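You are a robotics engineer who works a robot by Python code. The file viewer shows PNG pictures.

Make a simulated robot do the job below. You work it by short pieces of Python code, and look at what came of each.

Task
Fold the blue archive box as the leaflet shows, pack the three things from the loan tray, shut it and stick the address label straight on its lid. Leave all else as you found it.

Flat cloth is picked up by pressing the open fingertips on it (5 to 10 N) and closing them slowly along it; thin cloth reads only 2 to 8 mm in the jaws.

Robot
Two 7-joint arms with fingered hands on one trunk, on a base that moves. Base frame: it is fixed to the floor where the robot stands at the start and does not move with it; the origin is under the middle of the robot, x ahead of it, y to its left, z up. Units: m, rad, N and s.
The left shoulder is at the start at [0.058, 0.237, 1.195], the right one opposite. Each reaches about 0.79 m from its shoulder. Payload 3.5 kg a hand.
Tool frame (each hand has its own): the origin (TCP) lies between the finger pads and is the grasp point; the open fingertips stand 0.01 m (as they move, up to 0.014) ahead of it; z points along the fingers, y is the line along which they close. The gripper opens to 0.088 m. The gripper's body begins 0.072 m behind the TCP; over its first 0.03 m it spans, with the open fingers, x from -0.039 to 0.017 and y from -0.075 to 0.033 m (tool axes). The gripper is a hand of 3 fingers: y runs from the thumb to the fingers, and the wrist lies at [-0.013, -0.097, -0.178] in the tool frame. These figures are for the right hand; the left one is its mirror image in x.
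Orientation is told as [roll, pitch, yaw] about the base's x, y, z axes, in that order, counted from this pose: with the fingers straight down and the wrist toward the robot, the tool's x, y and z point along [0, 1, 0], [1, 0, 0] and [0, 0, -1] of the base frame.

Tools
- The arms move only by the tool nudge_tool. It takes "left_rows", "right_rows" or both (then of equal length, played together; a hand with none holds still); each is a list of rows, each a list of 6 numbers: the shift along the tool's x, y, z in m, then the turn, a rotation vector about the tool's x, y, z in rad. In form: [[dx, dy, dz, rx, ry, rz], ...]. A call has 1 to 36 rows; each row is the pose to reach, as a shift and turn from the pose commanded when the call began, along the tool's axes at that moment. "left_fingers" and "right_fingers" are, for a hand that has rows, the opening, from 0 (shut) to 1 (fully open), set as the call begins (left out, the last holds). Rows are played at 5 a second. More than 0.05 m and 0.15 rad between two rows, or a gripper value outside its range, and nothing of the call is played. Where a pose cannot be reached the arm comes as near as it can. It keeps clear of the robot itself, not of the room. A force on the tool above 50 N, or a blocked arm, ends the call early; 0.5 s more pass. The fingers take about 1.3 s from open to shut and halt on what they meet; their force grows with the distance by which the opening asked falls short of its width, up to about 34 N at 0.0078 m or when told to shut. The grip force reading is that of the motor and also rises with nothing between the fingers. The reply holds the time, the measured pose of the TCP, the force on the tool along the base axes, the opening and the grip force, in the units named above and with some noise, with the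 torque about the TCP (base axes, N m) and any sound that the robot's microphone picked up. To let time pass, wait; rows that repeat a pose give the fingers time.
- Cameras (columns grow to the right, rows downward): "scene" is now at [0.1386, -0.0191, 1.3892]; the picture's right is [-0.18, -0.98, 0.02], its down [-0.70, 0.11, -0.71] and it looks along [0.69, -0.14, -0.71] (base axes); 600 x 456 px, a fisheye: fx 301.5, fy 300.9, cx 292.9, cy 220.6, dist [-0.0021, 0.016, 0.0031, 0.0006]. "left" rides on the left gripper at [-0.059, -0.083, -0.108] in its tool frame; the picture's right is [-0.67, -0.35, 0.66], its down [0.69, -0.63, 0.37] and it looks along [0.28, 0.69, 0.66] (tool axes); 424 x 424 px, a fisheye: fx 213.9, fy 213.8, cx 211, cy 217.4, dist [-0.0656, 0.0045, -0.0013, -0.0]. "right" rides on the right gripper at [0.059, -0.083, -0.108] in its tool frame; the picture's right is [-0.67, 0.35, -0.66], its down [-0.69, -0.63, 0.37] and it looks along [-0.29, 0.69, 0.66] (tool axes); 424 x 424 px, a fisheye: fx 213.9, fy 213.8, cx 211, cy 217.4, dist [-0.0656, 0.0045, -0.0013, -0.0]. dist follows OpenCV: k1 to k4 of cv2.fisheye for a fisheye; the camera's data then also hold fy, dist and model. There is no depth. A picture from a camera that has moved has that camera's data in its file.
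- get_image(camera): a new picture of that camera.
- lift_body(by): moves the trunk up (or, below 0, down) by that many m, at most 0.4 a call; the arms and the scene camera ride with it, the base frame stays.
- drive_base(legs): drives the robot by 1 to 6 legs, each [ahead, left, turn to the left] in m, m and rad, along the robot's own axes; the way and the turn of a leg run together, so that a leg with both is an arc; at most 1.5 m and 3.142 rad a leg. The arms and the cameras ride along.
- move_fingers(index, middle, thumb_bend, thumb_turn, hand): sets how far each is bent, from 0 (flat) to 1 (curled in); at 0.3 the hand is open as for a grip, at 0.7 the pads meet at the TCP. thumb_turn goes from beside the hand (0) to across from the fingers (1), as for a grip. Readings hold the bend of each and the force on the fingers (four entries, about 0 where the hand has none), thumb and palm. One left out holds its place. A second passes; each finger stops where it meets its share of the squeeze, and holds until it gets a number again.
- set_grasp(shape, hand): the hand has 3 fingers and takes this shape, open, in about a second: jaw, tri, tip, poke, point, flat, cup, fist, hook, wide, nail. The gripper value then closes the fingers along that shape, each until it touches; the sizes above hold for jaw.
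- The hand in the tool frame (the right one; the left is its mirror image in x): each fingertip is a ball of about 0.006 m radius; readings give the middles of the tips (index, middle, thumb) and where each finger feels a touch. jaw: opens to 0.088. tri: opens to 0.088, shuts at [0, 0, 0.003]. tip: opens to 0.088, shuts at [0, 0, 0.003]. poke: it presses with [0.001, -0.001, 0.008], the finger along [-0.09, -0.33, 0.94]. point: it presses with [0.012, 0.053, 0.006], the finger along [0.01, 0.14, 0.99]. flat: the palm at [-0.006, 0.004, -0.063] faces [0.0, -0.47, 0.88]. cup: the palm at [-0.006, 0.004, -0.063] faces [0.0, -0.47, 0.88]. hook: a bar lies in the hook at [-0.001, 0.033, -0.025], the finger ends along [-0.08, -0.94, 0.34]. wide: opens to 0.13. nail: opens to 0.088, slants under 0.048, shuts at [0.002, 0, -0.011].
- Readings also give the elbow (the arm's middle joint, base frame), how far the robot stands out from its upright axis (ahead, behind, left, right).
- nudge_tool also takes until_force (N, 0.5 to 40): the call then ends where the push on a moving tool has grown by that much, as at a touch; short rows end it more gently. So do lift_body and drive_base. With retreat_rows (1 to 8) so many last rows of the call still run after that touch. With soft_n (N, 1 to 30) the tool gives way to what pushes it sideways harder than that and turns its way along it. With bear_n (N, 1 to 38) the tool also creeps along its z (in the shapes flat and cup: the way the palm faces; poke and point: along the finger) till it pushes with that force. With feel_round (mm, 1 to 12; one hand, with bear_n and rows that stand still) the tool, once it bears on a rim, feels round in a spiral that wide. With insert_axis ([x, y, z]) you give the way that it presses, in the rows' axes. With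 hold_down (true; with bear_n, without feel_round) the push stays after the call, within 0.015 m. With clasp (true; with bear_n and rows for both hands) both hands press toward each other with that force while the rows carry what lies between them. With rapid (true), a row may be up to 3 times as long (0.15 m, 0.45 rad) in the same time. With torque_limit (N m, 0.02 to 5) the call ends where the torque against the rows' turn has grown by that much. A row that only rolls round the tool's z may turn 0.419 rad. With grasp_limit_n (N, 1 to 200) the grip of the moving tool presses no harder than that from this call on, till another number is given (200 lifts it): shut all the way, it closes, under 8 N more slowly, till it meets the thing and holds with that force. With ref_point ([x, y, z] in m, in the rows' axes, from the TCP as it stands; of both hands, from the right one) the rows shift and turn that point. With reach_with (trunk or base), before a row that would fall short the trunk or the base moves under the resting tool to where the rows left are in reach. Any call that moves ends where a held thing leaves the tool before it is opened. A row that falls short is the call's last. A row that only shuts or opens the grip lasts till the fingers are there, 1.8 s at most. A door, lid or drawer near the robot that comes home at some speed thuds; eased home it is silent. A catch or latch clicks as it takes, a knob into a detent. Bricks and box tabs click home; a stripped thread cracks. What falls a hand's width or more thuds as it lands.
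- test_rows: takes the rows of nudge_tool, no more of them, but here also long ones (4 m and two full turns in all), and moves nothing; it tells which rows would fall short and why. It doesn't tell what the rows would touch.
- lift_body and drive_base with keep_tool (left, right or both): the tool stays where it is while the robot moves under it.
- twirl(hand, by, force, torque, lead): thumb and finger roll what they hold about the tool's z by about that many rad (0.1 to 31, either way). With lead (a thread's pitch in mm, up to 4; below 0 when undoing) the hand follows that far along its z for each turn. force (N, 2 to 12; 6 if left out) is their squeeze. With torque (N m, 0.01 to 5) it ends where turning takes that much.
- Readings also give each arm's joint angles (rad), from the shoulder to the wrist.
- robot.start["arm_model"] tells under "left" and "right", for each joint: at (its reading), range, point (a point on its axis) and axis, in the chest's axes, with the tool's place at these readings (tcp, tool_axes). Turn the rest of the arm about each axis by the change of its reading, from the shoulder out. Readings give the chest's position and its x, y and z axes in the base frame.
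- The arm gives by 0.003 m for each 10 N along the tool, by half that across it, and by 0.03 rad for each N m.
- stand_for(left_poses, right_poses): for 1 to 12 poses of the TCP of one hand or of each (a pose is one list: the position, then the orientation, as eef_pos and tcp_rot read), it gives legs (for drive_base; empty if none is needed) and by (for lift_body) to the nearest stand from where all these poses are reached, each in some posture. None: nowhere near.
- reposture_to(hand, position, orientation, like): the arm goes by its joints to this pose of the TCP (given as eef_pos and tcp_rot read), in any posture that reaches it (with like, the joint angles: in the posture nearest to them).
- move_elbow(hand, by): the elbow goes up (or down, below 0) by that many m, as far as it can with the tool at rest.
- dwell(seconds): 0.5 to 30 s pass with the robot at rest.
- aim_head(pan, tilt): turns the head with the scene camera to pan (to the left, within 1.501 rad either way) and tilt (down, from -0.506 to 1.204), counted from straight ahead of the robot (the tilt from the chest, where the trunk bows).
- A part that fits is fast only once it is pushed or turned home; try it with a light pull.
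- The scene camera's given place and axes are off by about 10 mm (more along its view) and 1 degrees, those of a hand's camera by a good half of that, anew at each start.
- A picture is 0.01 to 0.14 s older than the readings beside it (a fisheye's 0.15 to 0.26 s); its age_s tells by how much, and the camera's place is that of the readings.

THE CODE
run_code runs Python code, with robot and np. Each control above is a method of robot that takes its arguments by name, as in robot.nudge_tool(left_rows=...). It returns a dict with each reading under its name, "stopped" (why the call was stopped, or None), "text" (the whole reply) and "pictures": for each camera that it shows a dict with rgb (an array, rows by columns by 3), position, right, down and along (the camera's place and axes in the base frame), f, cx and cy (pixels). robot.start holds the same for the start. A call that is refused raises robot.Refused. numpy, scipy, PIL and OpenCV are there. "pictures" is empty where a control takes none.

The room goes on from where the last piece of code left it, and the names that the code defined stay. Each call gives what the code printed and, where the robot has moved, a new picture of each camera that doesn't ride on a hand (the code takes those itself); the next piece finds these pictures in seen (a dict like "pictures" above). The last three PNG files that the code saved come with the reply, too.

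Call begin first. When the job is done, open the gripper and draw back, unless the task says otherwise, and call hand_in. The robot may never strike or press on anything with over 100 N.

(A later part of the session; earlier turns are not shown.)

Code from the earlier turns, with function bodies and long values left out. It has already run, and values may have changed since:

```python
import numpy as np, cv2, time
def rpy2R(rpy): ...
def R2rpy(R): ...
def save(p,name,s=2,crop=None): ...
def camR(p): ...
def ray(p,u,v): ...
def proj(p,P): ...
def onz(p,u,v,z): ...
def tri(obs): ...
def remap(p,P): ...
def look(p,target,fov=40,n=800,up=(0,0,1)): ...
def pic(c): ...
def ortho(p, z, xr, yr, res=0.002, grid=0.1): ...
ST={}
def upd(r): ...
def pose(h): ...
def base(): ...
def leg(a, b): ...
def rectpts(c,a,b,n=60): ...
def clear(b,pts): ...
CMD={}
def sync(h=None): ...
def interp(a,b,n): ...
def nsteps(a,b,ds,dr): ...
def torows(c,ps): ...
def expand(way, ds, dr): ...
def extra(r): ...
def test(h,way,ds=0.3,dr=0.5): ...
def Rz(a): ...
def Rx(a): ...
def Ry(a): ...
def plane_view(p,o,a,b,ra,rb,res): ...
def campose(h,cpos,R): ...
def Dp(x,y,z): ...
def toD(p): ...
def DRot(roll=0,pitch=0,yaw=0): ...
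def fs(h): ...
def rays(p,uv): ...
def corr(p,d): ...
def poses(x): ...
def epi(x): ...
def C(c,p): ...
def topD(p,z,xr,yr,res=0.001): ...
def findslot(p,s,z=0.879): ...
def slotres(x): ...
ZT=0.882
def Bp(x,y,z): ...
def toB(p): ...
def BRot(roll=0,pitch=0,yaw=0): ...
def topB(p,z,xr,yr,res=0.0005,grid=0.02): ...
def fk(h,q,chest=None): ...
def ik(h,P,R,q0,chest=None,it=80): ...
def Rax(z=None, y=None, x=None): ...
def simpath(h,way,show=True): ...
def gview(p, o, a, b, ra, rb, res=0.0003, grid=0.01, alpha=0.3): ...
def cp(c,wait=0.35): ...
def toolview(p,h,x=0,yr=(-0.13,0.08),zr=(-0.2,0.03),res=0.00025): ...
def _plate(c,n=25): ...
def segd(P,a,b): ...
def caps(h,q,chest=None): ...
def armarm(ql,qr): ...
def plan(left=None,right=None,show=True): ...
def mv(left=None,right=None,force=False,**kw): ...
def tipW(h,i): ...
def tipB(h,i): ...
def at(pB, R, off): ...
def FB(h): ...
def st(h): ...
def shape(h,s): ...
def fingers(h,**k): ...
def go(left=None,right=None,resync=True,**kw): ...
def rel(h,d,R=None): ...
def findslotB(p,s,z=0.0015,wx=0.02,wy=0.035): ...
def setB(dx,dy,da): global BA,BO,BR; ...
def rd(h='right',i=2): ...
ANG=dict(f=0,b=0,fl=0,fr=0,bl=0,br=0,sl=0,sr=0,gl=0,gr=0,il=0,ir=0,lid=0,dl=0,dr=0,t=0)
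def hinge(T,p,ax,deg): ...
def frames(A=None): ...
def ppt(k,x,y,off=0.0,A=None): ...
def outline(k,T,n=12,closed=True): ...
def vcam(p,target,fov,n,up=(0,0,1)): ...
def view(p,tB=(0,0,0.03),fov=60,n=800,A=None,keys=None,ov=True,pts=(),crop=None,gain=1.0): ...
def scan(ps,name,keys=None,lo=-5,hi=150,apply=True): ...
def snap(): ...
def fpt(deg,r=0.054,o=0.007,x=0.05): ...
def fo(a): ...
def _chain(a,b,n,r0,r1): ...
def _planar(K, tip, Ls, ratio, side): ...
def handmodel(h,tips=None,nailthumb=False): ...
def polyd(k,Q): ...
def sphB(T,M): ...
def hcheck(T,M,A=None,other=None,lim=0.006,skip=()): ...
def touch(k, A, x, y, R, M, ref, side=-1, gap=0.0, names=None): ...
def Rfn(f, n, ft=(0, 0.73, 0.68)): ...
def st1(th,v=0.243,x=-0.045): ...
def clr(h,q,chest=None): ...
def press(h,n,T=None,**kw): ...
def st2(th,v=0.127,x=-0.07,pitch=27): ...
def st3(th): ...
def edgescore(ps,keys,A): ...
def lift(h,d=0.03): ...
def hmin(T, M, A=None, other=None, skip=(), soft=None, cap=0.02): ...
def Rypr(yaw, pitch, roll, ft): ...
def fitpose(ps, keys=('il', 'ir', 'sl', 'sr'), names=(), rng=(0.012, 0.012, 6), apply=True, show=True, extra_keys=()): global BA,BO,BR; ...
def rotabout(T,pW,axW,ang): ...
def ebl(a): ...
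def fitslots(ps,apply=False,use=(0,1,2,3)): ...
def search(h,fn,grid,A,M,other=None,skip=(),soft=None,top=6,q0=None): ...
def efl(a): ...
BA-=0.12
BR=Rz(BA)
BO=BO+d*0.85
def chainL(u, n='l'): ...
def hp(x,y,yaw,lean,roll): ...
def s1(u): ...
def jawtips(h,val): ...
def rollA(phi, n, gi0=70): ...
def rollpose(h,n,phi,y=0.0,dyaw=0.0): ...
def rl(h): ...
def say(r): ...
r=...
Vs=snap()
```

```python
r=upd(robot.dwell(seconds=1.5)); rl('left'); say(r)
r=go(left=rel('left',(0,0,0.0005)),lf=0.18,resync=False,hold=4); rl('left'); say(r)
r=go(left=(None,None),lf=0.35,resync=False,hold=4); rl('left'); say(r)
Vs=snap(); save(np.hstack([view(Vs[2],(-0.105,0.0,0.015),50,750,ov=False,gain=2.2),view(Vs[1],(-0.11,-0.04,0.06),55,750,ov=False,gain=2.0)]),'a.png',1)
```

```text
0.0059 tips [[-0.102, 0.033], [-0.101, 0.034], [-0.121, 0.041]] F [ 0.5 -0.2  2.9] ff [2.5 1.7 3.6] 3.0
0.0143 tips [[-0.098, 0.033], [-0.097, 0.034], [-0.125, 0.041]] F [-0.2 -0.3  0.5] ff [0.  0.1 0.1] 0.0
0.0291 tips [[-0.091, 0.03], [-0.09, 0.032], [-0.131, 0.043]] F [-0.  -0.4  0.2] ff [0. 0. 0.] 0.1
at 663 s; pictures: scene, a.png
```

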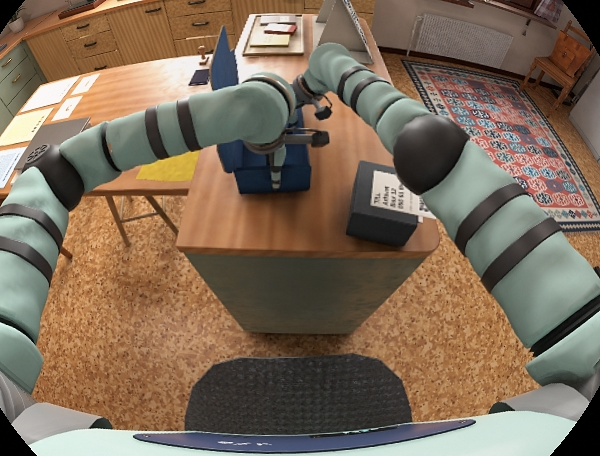

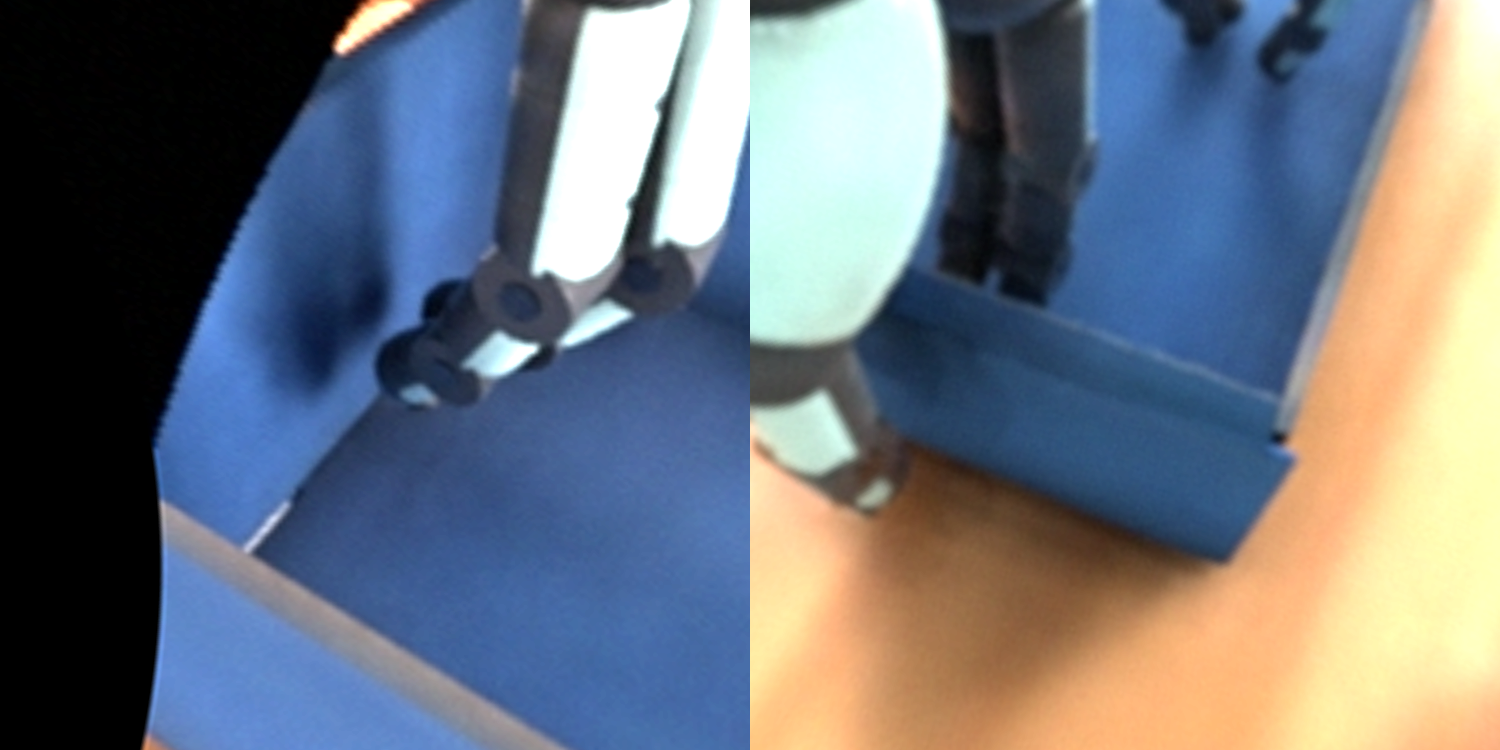

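```python
ANG.update(sl=90,gl=90,il=90,fl=90,bl=90)
r=lift('right',0.11); r=mv(right=(Dp(-0.2,-0.24,0.2),DRot(0,0,-1.0)))
r=mv(left=(Bp(-0.1105,0.0,0.04),BRot(0,0,-np.pi/2)),ds=0.004,dr=0.05)
Vs=snap(); fitpose(Vs,('sl','f','t','lid','dl','dr','ir','sr','fr'),('b','f'),rng=(0.004,0.004,2))
r=mv(left=(Bp(-0.1105,0.0,0.038),BRot(0,0,-np.pi/2)),ds=0.004,dr=0.05)
r=go(left=(None,None),lf=0.0,hold=5,grasp_limit_n=16); rl('left'); say(r)
src=r'''
def boxT(): return (BO.copy(),BR.copy())
def carry_pose(G,cW,ang):
    # G: tool pose in the box frame at the grasp; returns tool pose for the box centre at cW with world angle ang
    R=Rz(ang); return (np.array(cW)+R@G[0],R@G[1])
def grip_in_box(h): return (toB(CMD[h][0]),BR.T@CMD[h][1])
def putB(cW,ang):
    global BO,BA,BR
    BO=np.r_[cW[:2],ZT]; BA=ang; BR=Rz(ang)
'''
open('h20.py','w').write(src); exec(src)
sync('left'); G=grip_in_box('left'); c0=BO.copy(); a0=BA; c1=np.r_[Dp(-0.125,0.06,0)[:2],ZT]; a1=0.265-np.pi/2-0.05
way=[carry_pose(G,c0+[0,0,0.02],a0)]+[carry_pose(G,c0+(c1-c0)*s+[0,0,0.02],a0+(a1-a0)*s) for s in np.linspace(0.1,1,10)]+[carry_pose(G,c1+[0,0,0.003],a1)]
plan(left=way); print(test('left',way,0.06,0.3)); save(view(Vs[0],(0,0.0,0.06),50,700),'a.png',1)
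```

```text
pose shift mm [-1.8 -1.9] deg -0.57 {'b': np.float64(88.4), 'f': np.float64(89.2)} gain 1.04
0.0032 tips [[-0.102, 0.033], [-0.101, 0.035], [-0.118, 0.035]] F [ 0.2 -0.3 -0.1] ff [11.4  4.7 16.3] 16.4
left {'ik': 0.0, 'leaflet': 0.495, 'holder': 0.097, 'table': 0.089} q [ 1.27  0.71 -0.92  0.93  2.35 -1.62 -0.79] elbow [-0.25  0.33  0.23]
arm-arm 0.207
every row is in reach
left fingertips at the last pose, as now bent (base frame): [[0.606, 0.173, 0.919], [0.62, 0.175, 0.92], [0.608, 0.189, 0.921]]
at 674 s; pictures: scene, a.png
```

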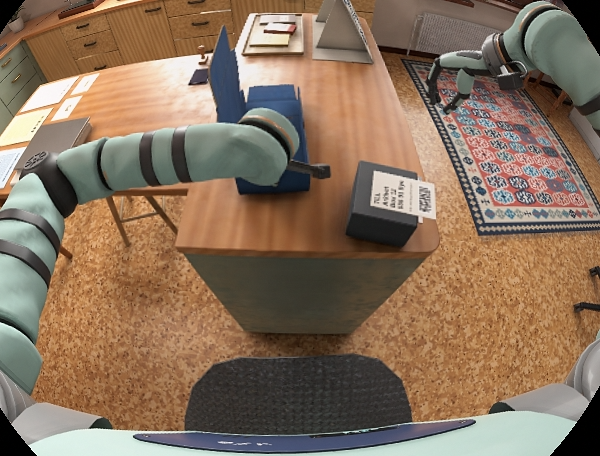

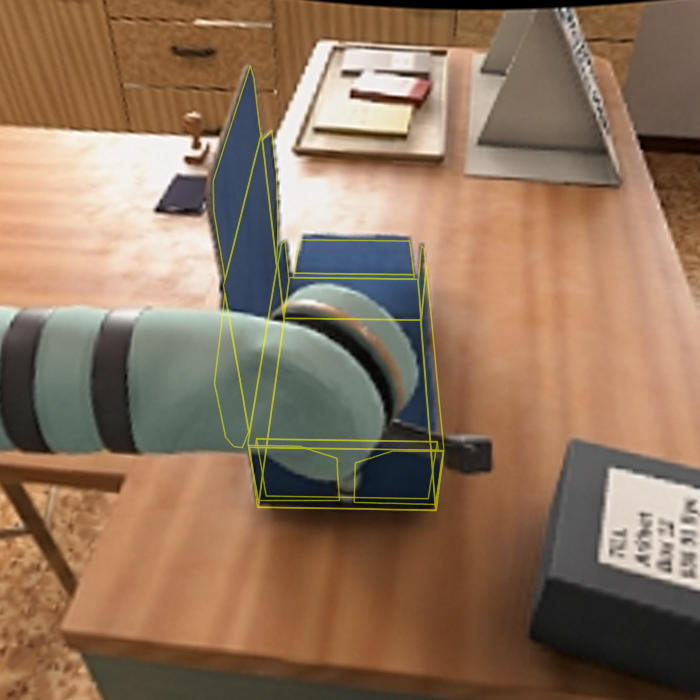

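```python
c1=np.r_[Dp(-0.115,0.06,0)[:2],ZT]; a1=0.265-np.pi/2+0.03
r=mv(left=carry_pose(G,c0+[0,0,0.02],a0),resync=False,ds=0.005,hold=2); rl('left'); print(r['left_moment'])
V=cp('scene'); a_=view(V,(0,0.0,0.06),50,600,ov=False)
r=mv(left=[carry_pose(G,c0+(c1-c0)*s+[0,0,0.02],a0+(a1-a0)*s) for s in np.linspace(0.05,1,20)],resync=False,hold=1); rl('left')
r=mv(left=carry_pose(G,c1+[0,0,-0.003],a1),resync=False,ds=0.002,until_force=2,quiet=True); rl('left')
r=go(left=(None,None),lf=0.4,resync=False,hold=4); say(r)
putB(c1,a1)
r=lift('left',0.07); r=mv(left=(Dp(-0.25,0.16,0.12),DRot(0,0,-2.3)))
Vs=snap(); fitpose(Vs,('sl','f','t','lid','dl','dr','ir','sr','fr'),('b','f'),rng=(0.008,0.008,5))
save(np.hstack([a_,view(Vs[0],(0.03,0.0,0.06),55,600),view(Vs[1],(0.0,0.0,0.06),90,600)]),'a.png',0.85); print(toD(BO),np.degrees(BA-0.265))
```

```text
0.0036 tips [[-0.102, 0.053], [-0.101, 0.055], [-0.119, 0.055]] F [-0.6  0.1  0.1] ff [11.4  5.  16.5] 16.1
[0.01, 0.06, 0.0]
0.0029 tips [[-0.007, 0.055], [0.009, 0.056], [0.001, 0.056]] F [0.3 0.2 0.1] ff [11.3  5.3 16.4] 16.4
0.0028 tips [[-0.002, 0.034], [0.01, 0.034], [0.003, 0.034]] F [ 1.  -0.7  0.6] ff [11.9  4.1 16. ] 16.0
pose shift mm [-0.6  2.7] deg -2.21 {'b': np.float64(89.6), 'f': np.float64(88.9)} gain 1.06
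[-0.1123  0.0607 -0.003 ] -90.489786091289
at 690 s; pictures: scene, a.png
```

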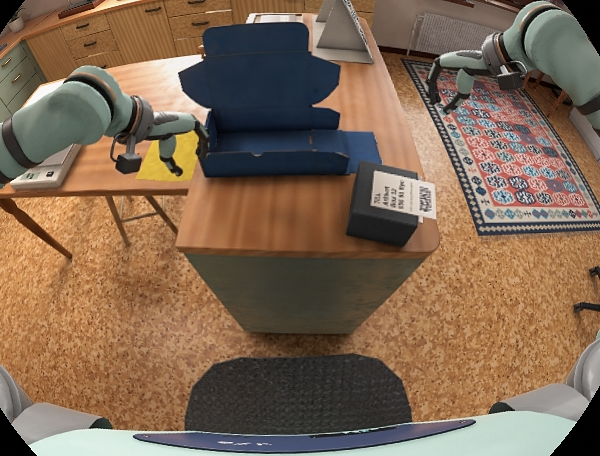

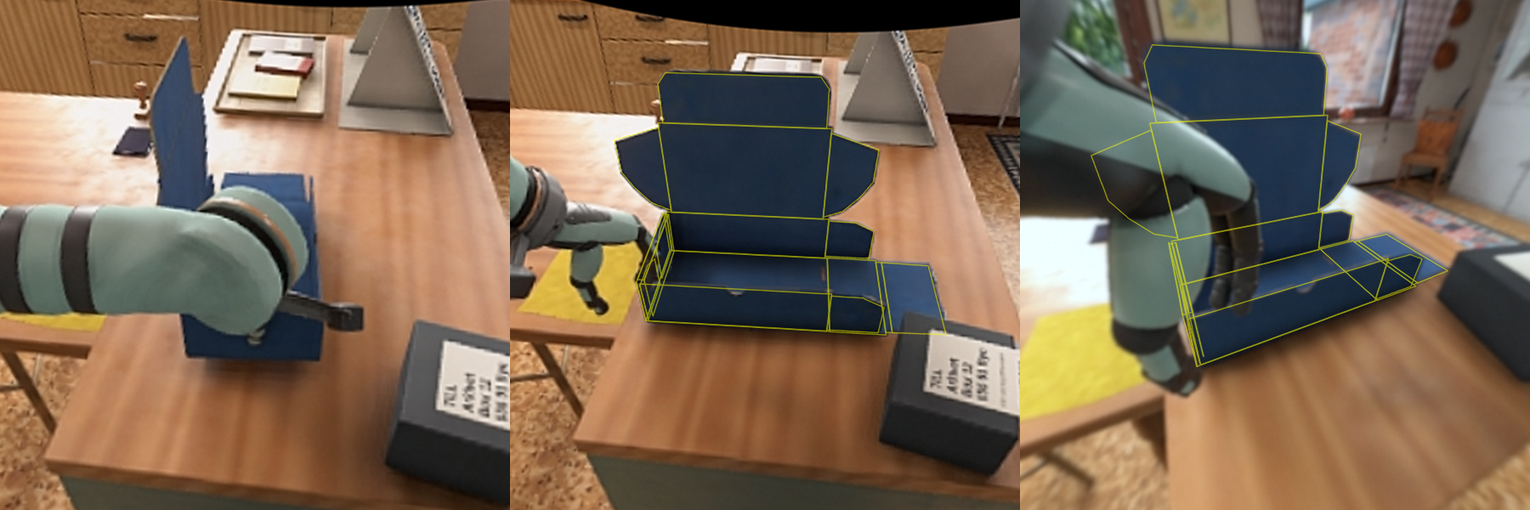

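```python
r=mv(left=(Dp(-0.24,0.06,0.13),DRot(0,0,-1.9)),right=(Dp(-0.22,-0.42,0.2),DRot(0,0,-1.0)))
r=upd(robot.drive_base(legs=[[0.0,0.105,0.0]],keep_tool='left')); sync(); print(r['stopped'],toD(np.r_[base()[:2],0]),r['left_joint angles'])
Tg=(Bp(0.04,-0.0685,0.04),BRot(0,0,0)); ML=handmodel('left'); print(hcheck(Tg,ML))
r=mv(left=[(Tg[0]+[0,0,0.055],Tg[1])]); r=mv(left=Tg,ds=0.012,until_force=4)
r=go(left=(None,None),lf=0.0,hold=5,grasp_limit_n=22); print(ST['left_width'],FB('left'),ST['left_finger forces']); say(r)
G=grip_in_box('left'); c0=BO.copy(); a0=BA; c1=np.r_[Dp(-0.108,0.07,0)[:2],ZT]; a1=0.265-np.pi
way=[carry_pose(G,c0+[0,0,0.115],a0)]+[carry_pose(G,c0+(c1-c0)*s+[0,0,0.115],a0+(a1-a0)*s) for s in np.linspace(0.1,1,10)]+[carry_pose(G,c1+[0,0,0.003],a1)]
plan(left=way); print(test('left',way,0.06,0.3))
```

```text
None [-0.7141  0.1015 -0.885 ] [1.627, 0.602, -1.241, 1.881, 1.492, -1.689, 1.836]
{}
0.0 [ 0.4536 -0.6358  0.4   ] [14.8, 7.8, 0.0, 0.0, 22.4, 0.0]
left {'ik': 0.0, 'leaflet': 0.457, 'holder': 0.109, 'table': 0.092} q [ 1.25  0.5  -0.84  1.12  2.05 -1.51 -0.46] elbow [-0.34 -0.26  0.2 ]
arm-arm 0.226
every row is in reach
left fingertips at the last pose, as now bent (base frame): [[0.589, 0.14, 0.921], [0.603, 0.143, 0.921], [0.591, 0.151, 0.922]]
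at 701 s; pictures: scene
```

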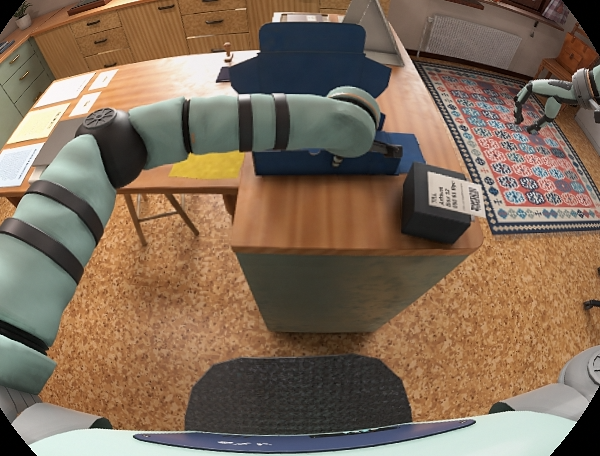

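```python
import glob
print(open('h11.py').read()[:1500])
import inspect
print(ANG); print(toD(BO),BA,c0,a0,c1,a1,G)
for w in way: print(toD(w[0]), np.degrees(R2rpy(w[1])).round(0))
plan(left=way)
st('left'); st('right')
V=snap(); save(V[0],'a.png',2)
```

```text
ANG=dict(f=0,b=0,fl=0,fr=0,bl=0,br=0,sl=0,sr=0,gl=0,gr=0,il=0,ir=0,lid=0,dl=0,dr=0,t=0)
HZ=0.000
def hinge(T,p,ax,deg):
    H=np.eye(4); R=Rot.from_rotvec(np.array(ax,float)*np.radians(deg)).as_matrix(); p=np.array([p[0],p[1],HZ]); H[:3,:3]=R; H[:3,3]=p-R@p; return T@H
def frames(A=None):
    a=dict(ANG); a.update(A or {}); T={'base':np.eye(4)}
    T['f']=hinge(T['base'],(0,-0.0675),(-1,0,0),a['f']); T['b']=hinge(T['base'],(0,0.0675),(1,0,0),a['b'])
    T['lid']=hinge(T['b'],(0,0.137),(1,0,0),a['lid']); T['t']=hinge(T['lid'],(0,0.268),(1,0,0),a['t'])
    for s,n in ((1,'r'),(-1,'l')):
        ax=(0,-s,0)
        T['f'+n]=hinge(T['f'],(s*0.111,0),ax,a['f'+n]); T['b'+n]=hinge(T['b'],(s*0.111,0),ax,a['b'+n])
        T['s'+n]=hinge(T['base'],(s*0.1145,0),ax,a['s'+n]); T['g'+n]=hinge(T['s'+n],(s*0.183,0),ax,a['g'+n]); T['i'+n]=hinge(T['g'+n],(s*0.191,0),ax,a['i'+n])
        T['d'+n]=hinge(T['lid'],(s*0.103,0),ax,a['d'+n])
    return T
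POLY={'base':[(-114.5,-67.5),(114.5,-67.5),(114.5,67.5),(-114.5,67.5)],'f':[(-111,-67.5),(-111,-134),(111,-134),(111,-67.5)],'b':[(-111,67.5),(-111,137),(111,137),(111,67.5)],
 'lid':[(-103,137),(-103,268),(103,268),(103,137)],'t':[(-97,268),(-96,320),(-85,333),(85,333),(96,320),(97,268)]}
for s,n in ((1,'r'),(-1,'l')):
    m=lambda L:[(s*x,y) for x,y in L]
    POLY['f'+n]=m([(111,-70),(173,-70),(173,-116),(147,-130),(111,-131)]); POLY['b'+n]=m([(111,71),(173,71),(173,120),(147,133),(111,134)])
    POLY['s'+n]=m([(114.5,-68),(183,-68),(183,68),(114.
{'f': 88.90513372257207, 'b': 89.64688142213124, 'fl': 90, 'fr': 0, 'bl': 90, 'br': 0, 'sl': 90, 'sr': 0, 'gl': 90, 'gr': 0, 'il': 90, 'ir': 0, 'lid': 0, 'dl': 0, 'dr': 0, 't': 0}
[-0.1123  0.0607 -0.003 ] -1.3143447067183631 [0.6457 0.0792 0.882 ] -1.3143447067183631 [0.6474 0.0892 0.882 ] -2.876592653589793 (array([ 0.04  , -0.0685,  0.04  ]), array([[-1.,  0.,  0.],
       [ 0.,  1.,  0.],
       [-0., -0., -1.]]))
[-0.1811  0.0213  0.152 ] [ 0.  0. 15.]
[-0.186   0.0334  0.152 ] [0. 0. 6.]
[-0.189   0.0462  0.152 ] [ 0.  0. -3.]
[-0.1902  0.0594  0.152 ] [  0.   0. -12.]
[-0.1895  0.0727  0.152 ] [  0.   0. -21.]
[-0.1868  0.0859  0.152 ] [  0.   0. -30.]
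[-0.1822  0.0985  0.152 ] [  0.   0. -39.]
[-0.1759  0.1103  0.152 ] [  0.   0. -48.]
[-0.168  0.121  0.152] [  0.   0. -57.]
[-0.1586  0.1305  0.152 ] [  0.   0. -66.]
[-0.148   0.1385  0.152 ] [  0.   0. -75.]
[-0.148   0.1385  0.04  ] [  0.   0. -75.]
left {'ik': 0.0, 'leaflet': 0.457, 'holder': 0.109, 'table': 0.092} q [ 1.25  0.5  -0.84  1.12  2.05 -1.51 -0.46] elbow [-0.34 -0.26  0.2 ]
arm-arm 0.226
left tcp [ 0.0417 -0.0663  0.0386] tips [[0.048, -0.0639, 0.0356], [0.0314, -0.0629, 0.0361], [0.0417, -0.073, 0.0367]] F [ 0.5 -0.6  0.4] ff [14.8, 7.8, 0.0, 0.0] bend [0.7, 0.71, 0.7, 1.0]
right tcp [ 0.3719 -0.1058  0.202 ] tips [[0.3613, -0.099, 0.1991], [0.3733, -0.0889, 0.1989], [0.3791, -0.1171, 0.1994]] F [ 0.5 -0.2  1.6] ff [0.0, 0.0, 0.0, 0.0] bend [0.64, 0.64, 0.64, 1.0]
at 701 s; pictures: a.png
```

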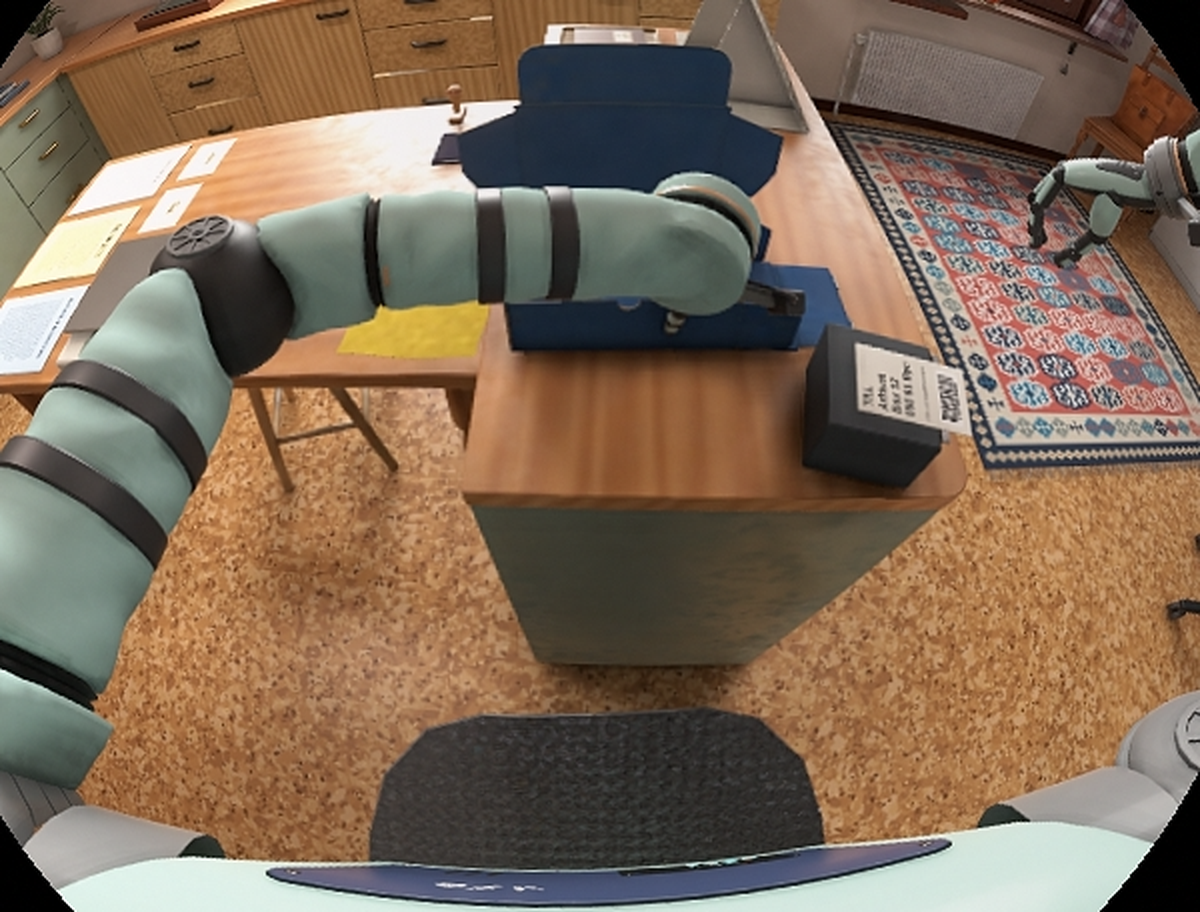

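```python
r=mv(left=way[:1],resync=False,ds=0.015); st('left')
V=snap(); save(V[0],'a.png',2); save(V[2],'b.png',2)
```

```text
left tcp [ 0.0401 -0.0673  0.1545] tips [[0.0444, -0.0656, 0.15], [0.0308, -0.064, 0.1504], [0.04, -0.073, 0.1527]] F [ 0.9 -1.1 -0.2] ff [14.3, 8.1, 0.1, 0.1] bend [0.7, 0.7, 0.7, 1.0]
at 703 s; pictures: scene, a.png, b.png
```

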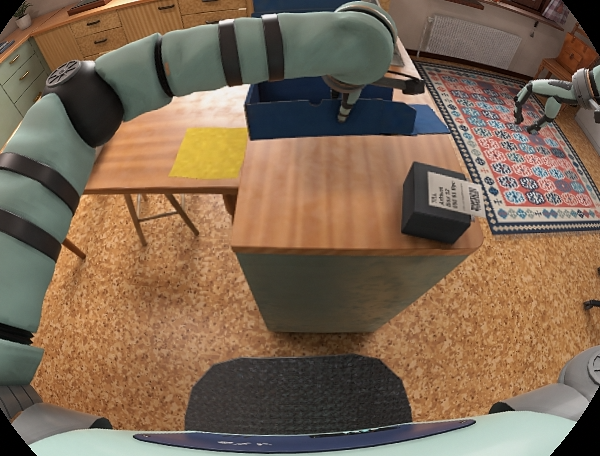

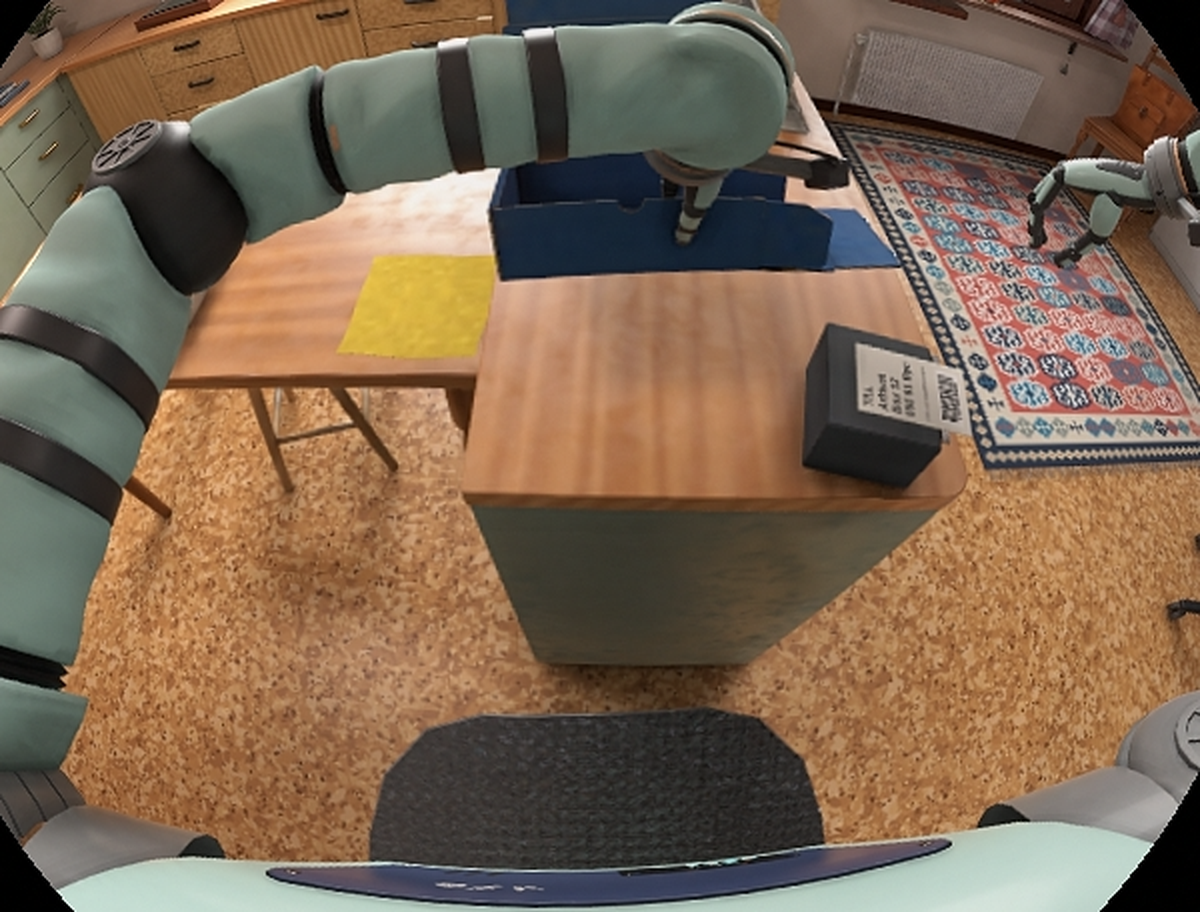

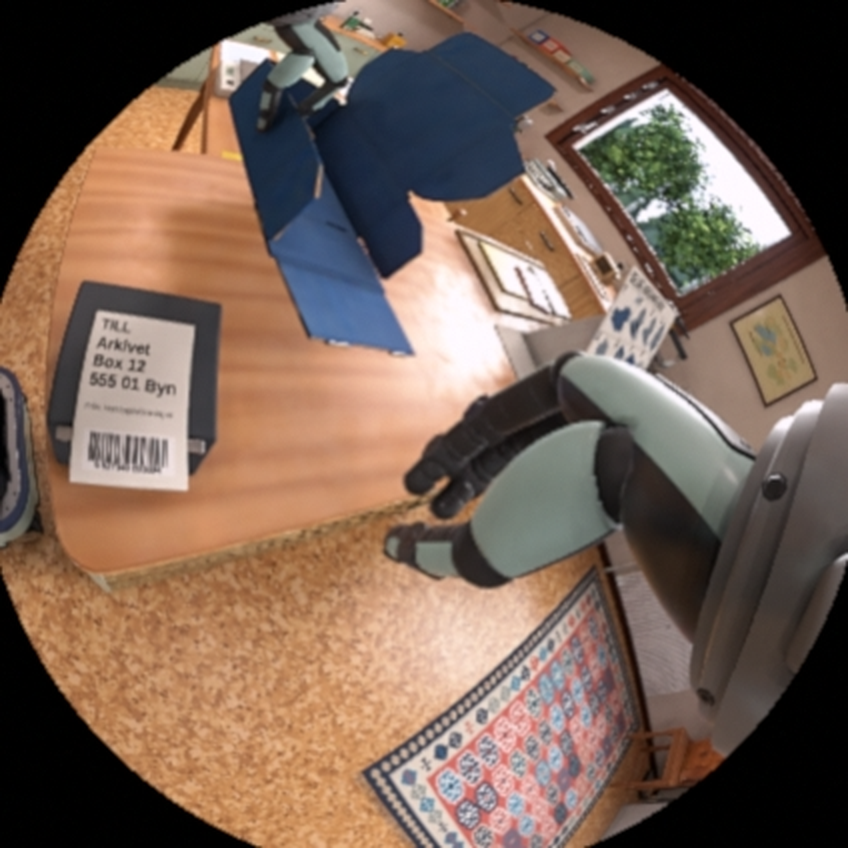

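```python
BO0=BO.copy(); BO=BO+[0,0,0.115]
save(np.hstack([view(V[2],(0.1,0,0.05),80,700),view(V[0],(0.08,0,0.03),60,700)]),'a.png',1)
BO=BO0.copy()
```

```text
at 703 s; pictures: a.png
```

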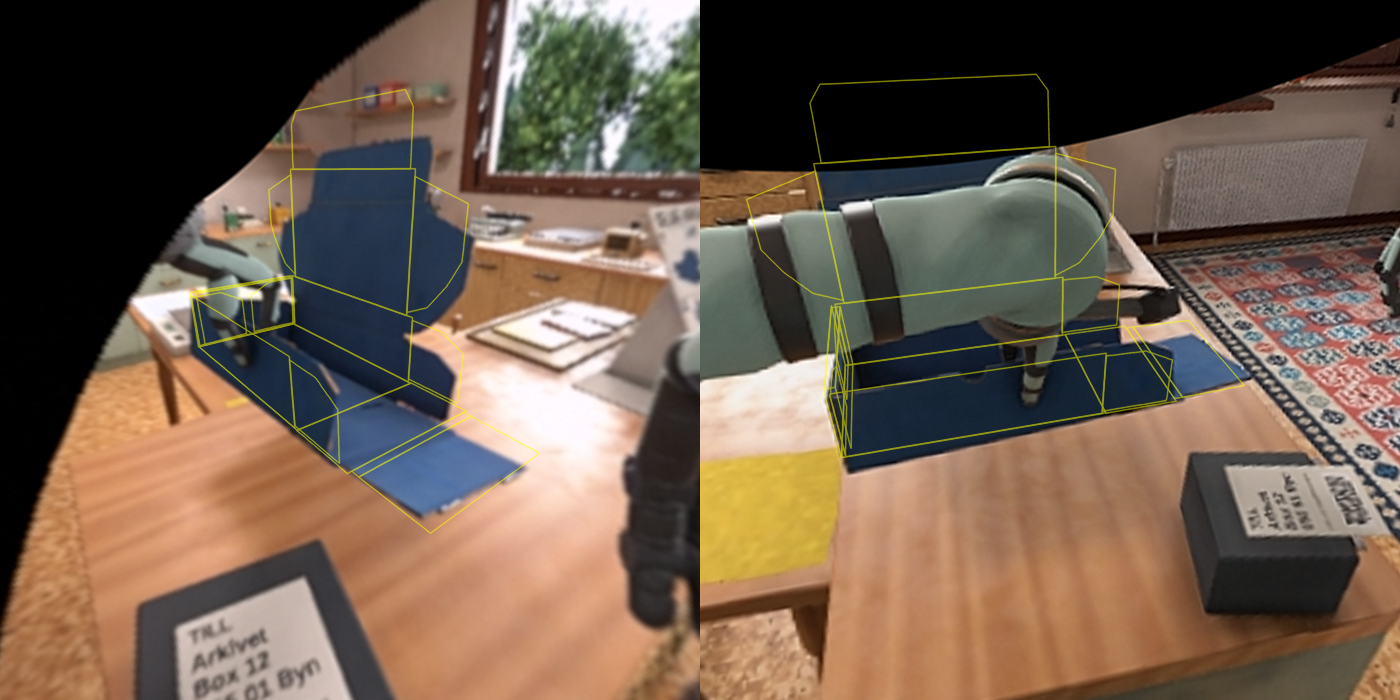

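```python
w2=[(p+[0,0,0.03],R) for p,R in way[:-1]]
plan(left=w2)
r=mv(left=w2,resync=False,ds=0.015,dr=0.08); st('left')
V=snap(); save(V[2],'b.png',2)
```

```text
left {'ik': 0.0, 'leaflet': 0.455, 'holder': 0.212, 'table': 0.234} q [ 1.47  0.56 -0.76  1.13  2.25 -1.76 -0.21] elbow [-0.34 -0.24  0.27]
arm-arm 0.227
left tcp [-0.0771 -0.0339  0.1827] tips [[-0.0753, -0.0382, 0.1782], [-0.0735, -0.0236, 0.1785], [-0.0828, -0.0338, 0.1809]] F [ 0.   0.  -1.4] ff [14.9, 9.2, 0.0, 0.1] bend [0.7, 0.71, 0.7, 1.0]
at 708 s; pictures: scene, b.png
```

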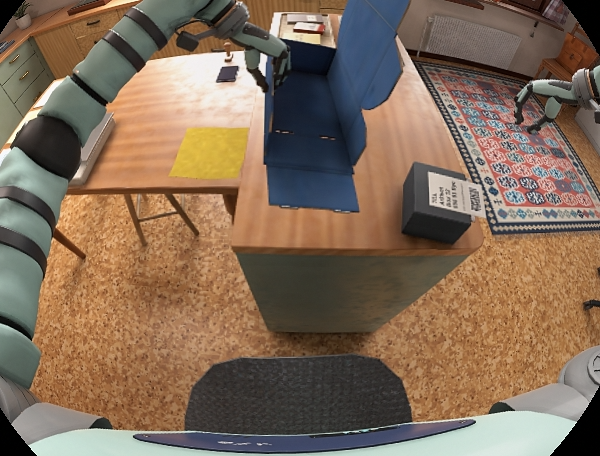

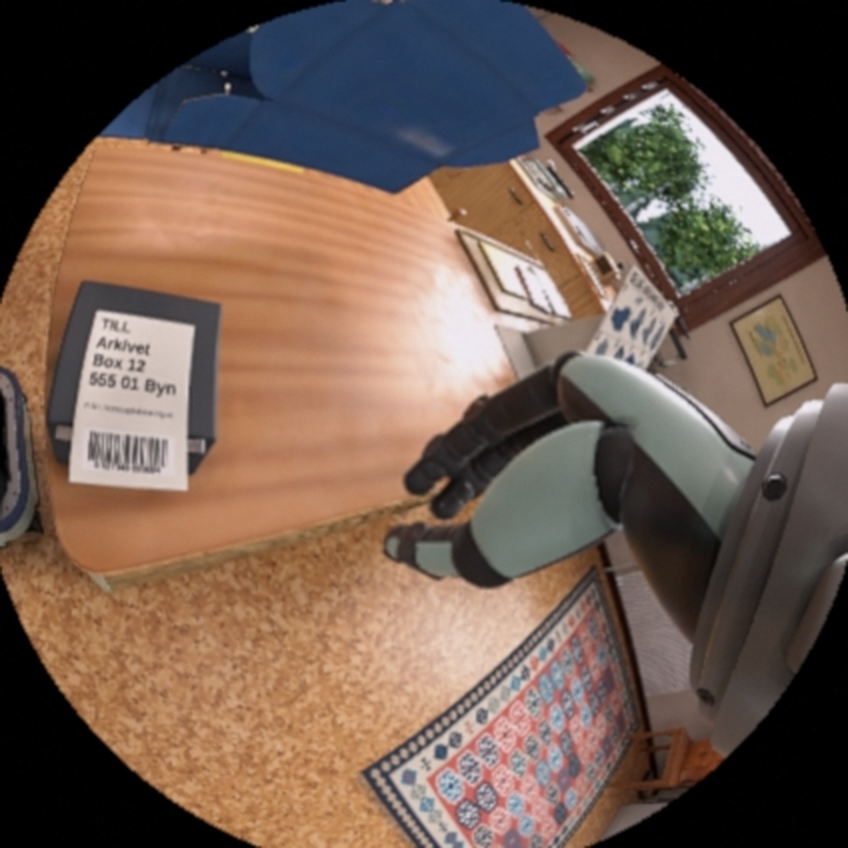

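```python
Pz,Rz_=way[-1]
r=mv(left=(Pz+[0,0,0.025],Rz_),resync=False,ds=0.02); st('left')
r=go(left=(Pz+[0,0,-0.006],Rz_),resync=False,ds=0.003,until_force=4); st('left'); print(toD(pose('left')[0]))
putB(c1,a1)
V=snap(); save(np.hstack([view(V[1],(0.05,0,0.03),90,700),view(V[0],(0.08,0,0.03),60,700)]),'a.png',1)
```

```text
left tcp [-0.0774 -0.0363  0.0651] tips [[-0.0756, -0.0406, 0.0606], [-0.0739, -0.026, 0.0609], [-0.0831, -0.0363, 0.0633]] F [-0.7  0.3 -0.5] ff [14.6, 9.2, 0.0, 0.1] bend [0.7, 0.71, 0.7, 1.0]
STOP: stopped in row 11 (left hand): the force on the tool changed by as much as was asked; the commanded pose now lies on the row's line, as far along as the tool got | left joints allow a turn about the tool's z of: [0.524, -2.618] / stopped in row 11 (left hand): the force on the tool changed by as much as was asked; the commanded pose now lies on the row's line, as far along as the tool got
left tcp [-0.076  -0.0353  0.0385] tips [[-0.0744, -0.0402, 0.0356], [-0.0743, -0.0262, 0.0355], [-0.0834, -0.0348, 0.0375]] F [0.5 0.2 1.4] ff [14.4, 8.8, 0.0, 0.0] bend [0.7, 0.71, 0.69, 1.0]
[-0.1469  0.137   0.0355]
at 713 s; pictures: scene, a.png
```

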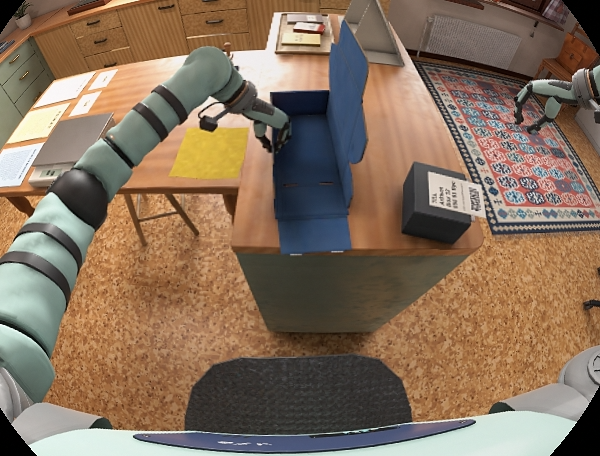

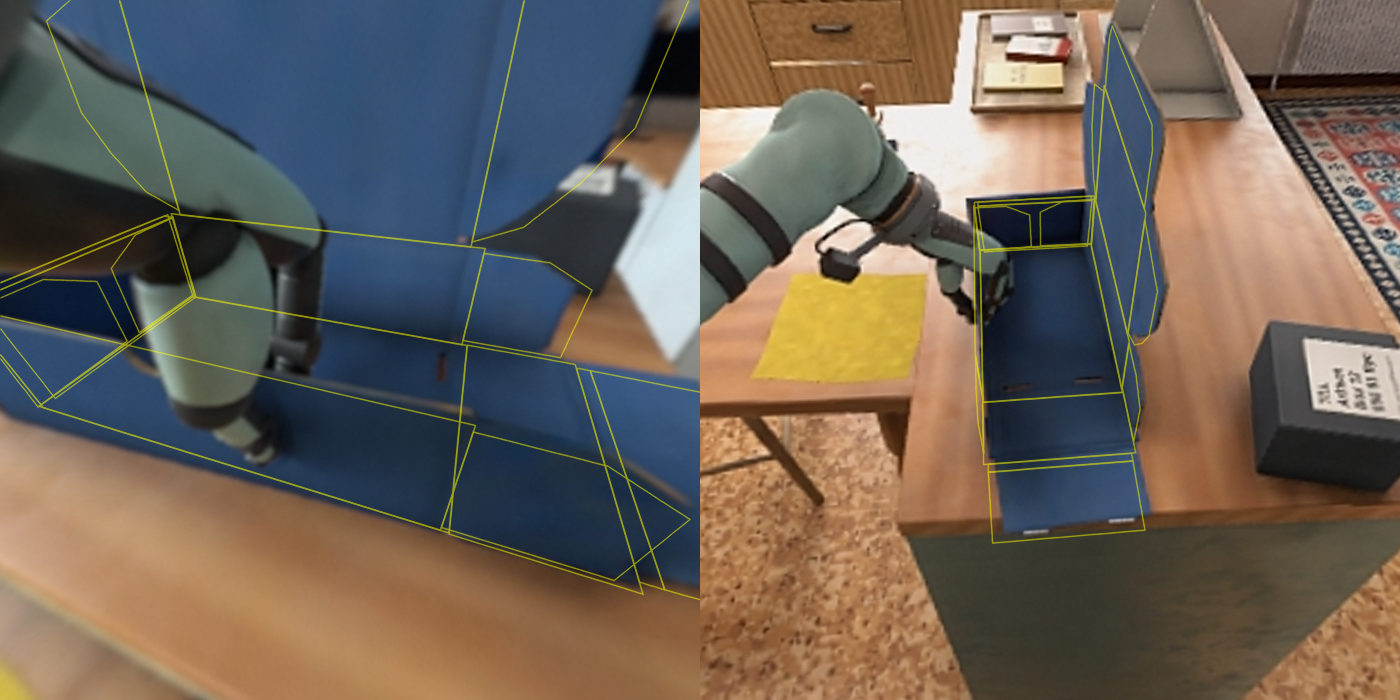

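```python
fitpose(V[:2],keys=('ir','sr','gl','br','fr','f'),names=('f','b'),rng=(0.016,0.008,4))
print(toD(BO),np.degrees(BA-0.265))
save(np.hstack([view(V[1],(0.05,0,0.03),90,700),view(V[0],(0.12,0,0.03),45,700)]),'a.png',1)
```

```text
pose shift mm [-2.5  2.1] deg 1.14 {'f': np.float64(87.0), 'b': np.float64(90.2)} gain 1.15
[-0.1055  0.0679 -0.003 ] -178.8591773552755
at 713 s; pictures: a.png
```

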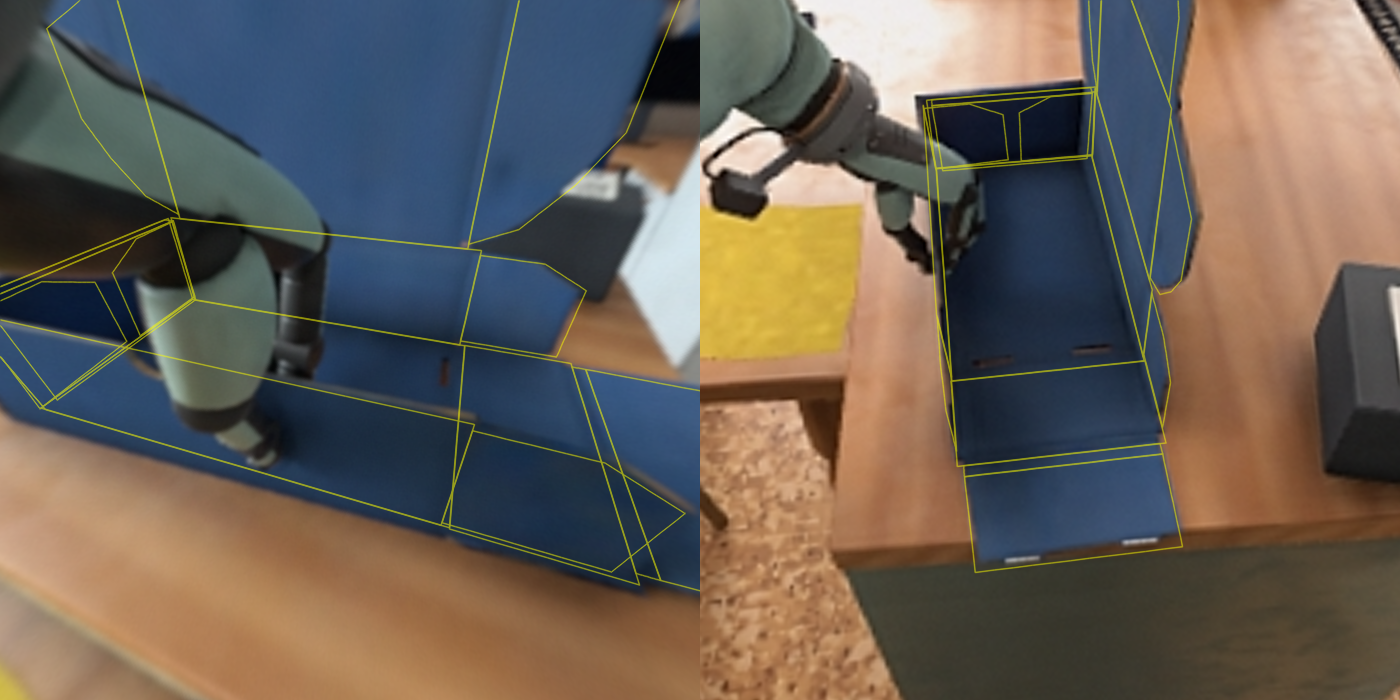

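```python
P,R=CMD['left']; d=BR@np.array([0.015,0,0]); Rn=Rz(np.radians(-1.0))@R
mv(left=[(P+[0,0,0.028],R),(P+d+[0,0,0.028],Rn),(P+d+[0,0,0.008],Rn)],resync=False,ds=0.01)
r=go(left=(P+d+[0,0,-0.004],Rn),resync=False,ds=0.002,until_force=3,quiet=True); st('left')
go(left=(None,None),lf=0.4,hold=3,resync=False); st('left')
setB(0.009,0,np.radians(-1))
lift('left',0.09)
V=snap(); fitslots(V[:2]); save(np.hstack([view(V[1],(0.05,0,0.03),90,700),view(V[0],(0.12,0,0.03),45,700)]),'a.png',1)
```

```text
left tcp [ 0.0546 -0.0704  0.0381] tips [[0.0596, -0.0691, 0.0352], [0.047, -0.0669, 0.0348], [0.0538, -0.0778, 0.037]] F [ 0.  -0.6  0.5] ff [14.2, 8.1, 0.1, 0.1] bend [0.7, 0.71, 0.69, 1.0]
left tcp [ 0.0545 -0.0705  0.0376] tips [[0.0605, -0.0483, 0.0344], [0.0464, -0.0477, 0.0333], [0.0539, -0.0951, 0.0349]] F [-0.3  0.1  0.4] ff [0.0, 0.0, 0.1, 0.1] bend [0.54, 0.54, 0.54, 1.0]
2 [[108.0, 35.0, 6.8, -4.5], [108.0, 35.0, 6.1, -7.6]]
at 720 s; pictures: scene, a.png
```

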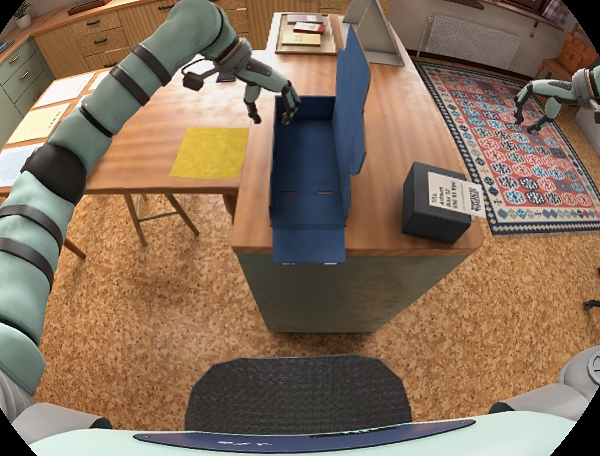

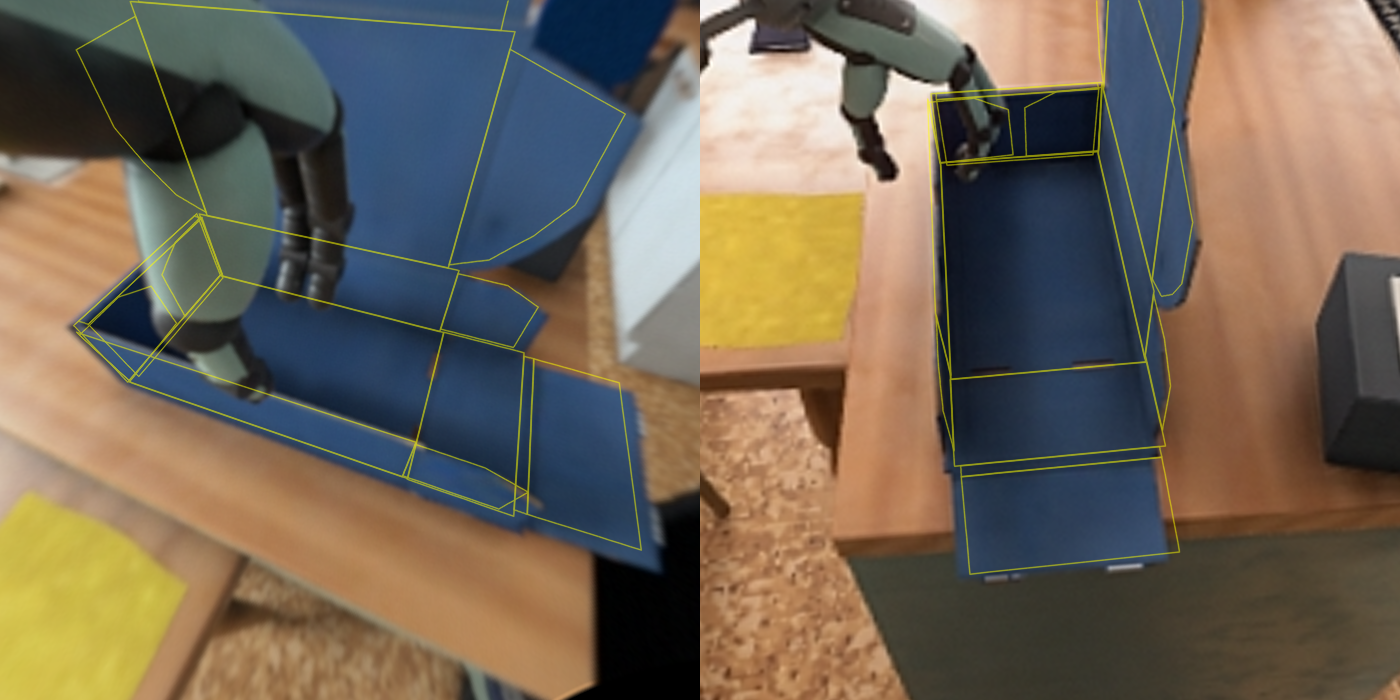

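```python
setB(0.005,-0.003,np.radians(-1))
fitpose(V[:2],keys=('ir','sr','gl','br','fr','dr'),names=('f','b'),rng=(0.006,0.006,2))
print(toD(BO),np.degrees(BA-0.265))
save(np.hstack([view(V[1],(0.1,0,0.03),80,700),view(V[0],(0.12,0,0.03),45,700)]),'a.png',1)
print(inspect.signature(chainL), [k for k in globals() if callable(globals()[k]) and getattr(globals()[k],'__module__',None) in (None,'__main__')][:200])
```

```text
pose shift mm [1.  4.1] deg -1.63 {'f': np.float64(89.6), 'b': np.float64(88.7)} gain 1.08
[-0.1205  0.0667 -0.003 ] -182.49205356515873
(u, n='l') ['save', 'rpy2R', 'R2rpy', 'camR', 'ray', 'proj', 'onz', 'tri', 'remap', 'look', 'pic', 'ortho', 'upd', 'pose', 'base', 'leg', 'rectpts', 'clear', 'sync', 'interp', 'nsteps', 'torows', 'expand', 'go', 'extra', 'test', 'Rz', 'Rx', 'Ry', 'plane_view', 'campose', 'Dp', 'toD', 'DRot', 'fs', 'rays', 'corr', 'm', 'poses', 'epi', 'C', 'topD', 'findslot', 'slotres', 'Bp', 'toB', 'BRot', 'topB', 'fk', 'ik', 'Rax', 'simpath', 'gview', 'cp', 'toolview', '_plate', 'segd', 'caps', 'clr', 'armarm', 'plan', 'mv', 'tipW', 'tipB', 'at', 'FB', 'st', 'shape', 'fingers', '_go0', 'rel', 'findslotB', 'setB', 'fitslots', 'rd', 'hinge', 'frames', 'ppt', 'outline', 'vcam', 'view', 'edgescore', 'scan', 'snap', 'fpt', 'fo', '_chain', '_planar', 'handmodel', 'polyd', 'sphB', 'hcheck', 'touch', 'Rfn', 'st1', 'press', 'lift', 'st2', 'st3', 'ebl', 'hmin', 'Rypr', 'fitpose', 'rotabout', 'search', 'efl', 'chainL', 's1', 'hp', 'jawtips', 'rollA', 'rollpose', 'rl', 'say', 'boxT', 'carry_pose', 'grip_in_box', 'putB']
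at 720 s; pictures: a.png
```

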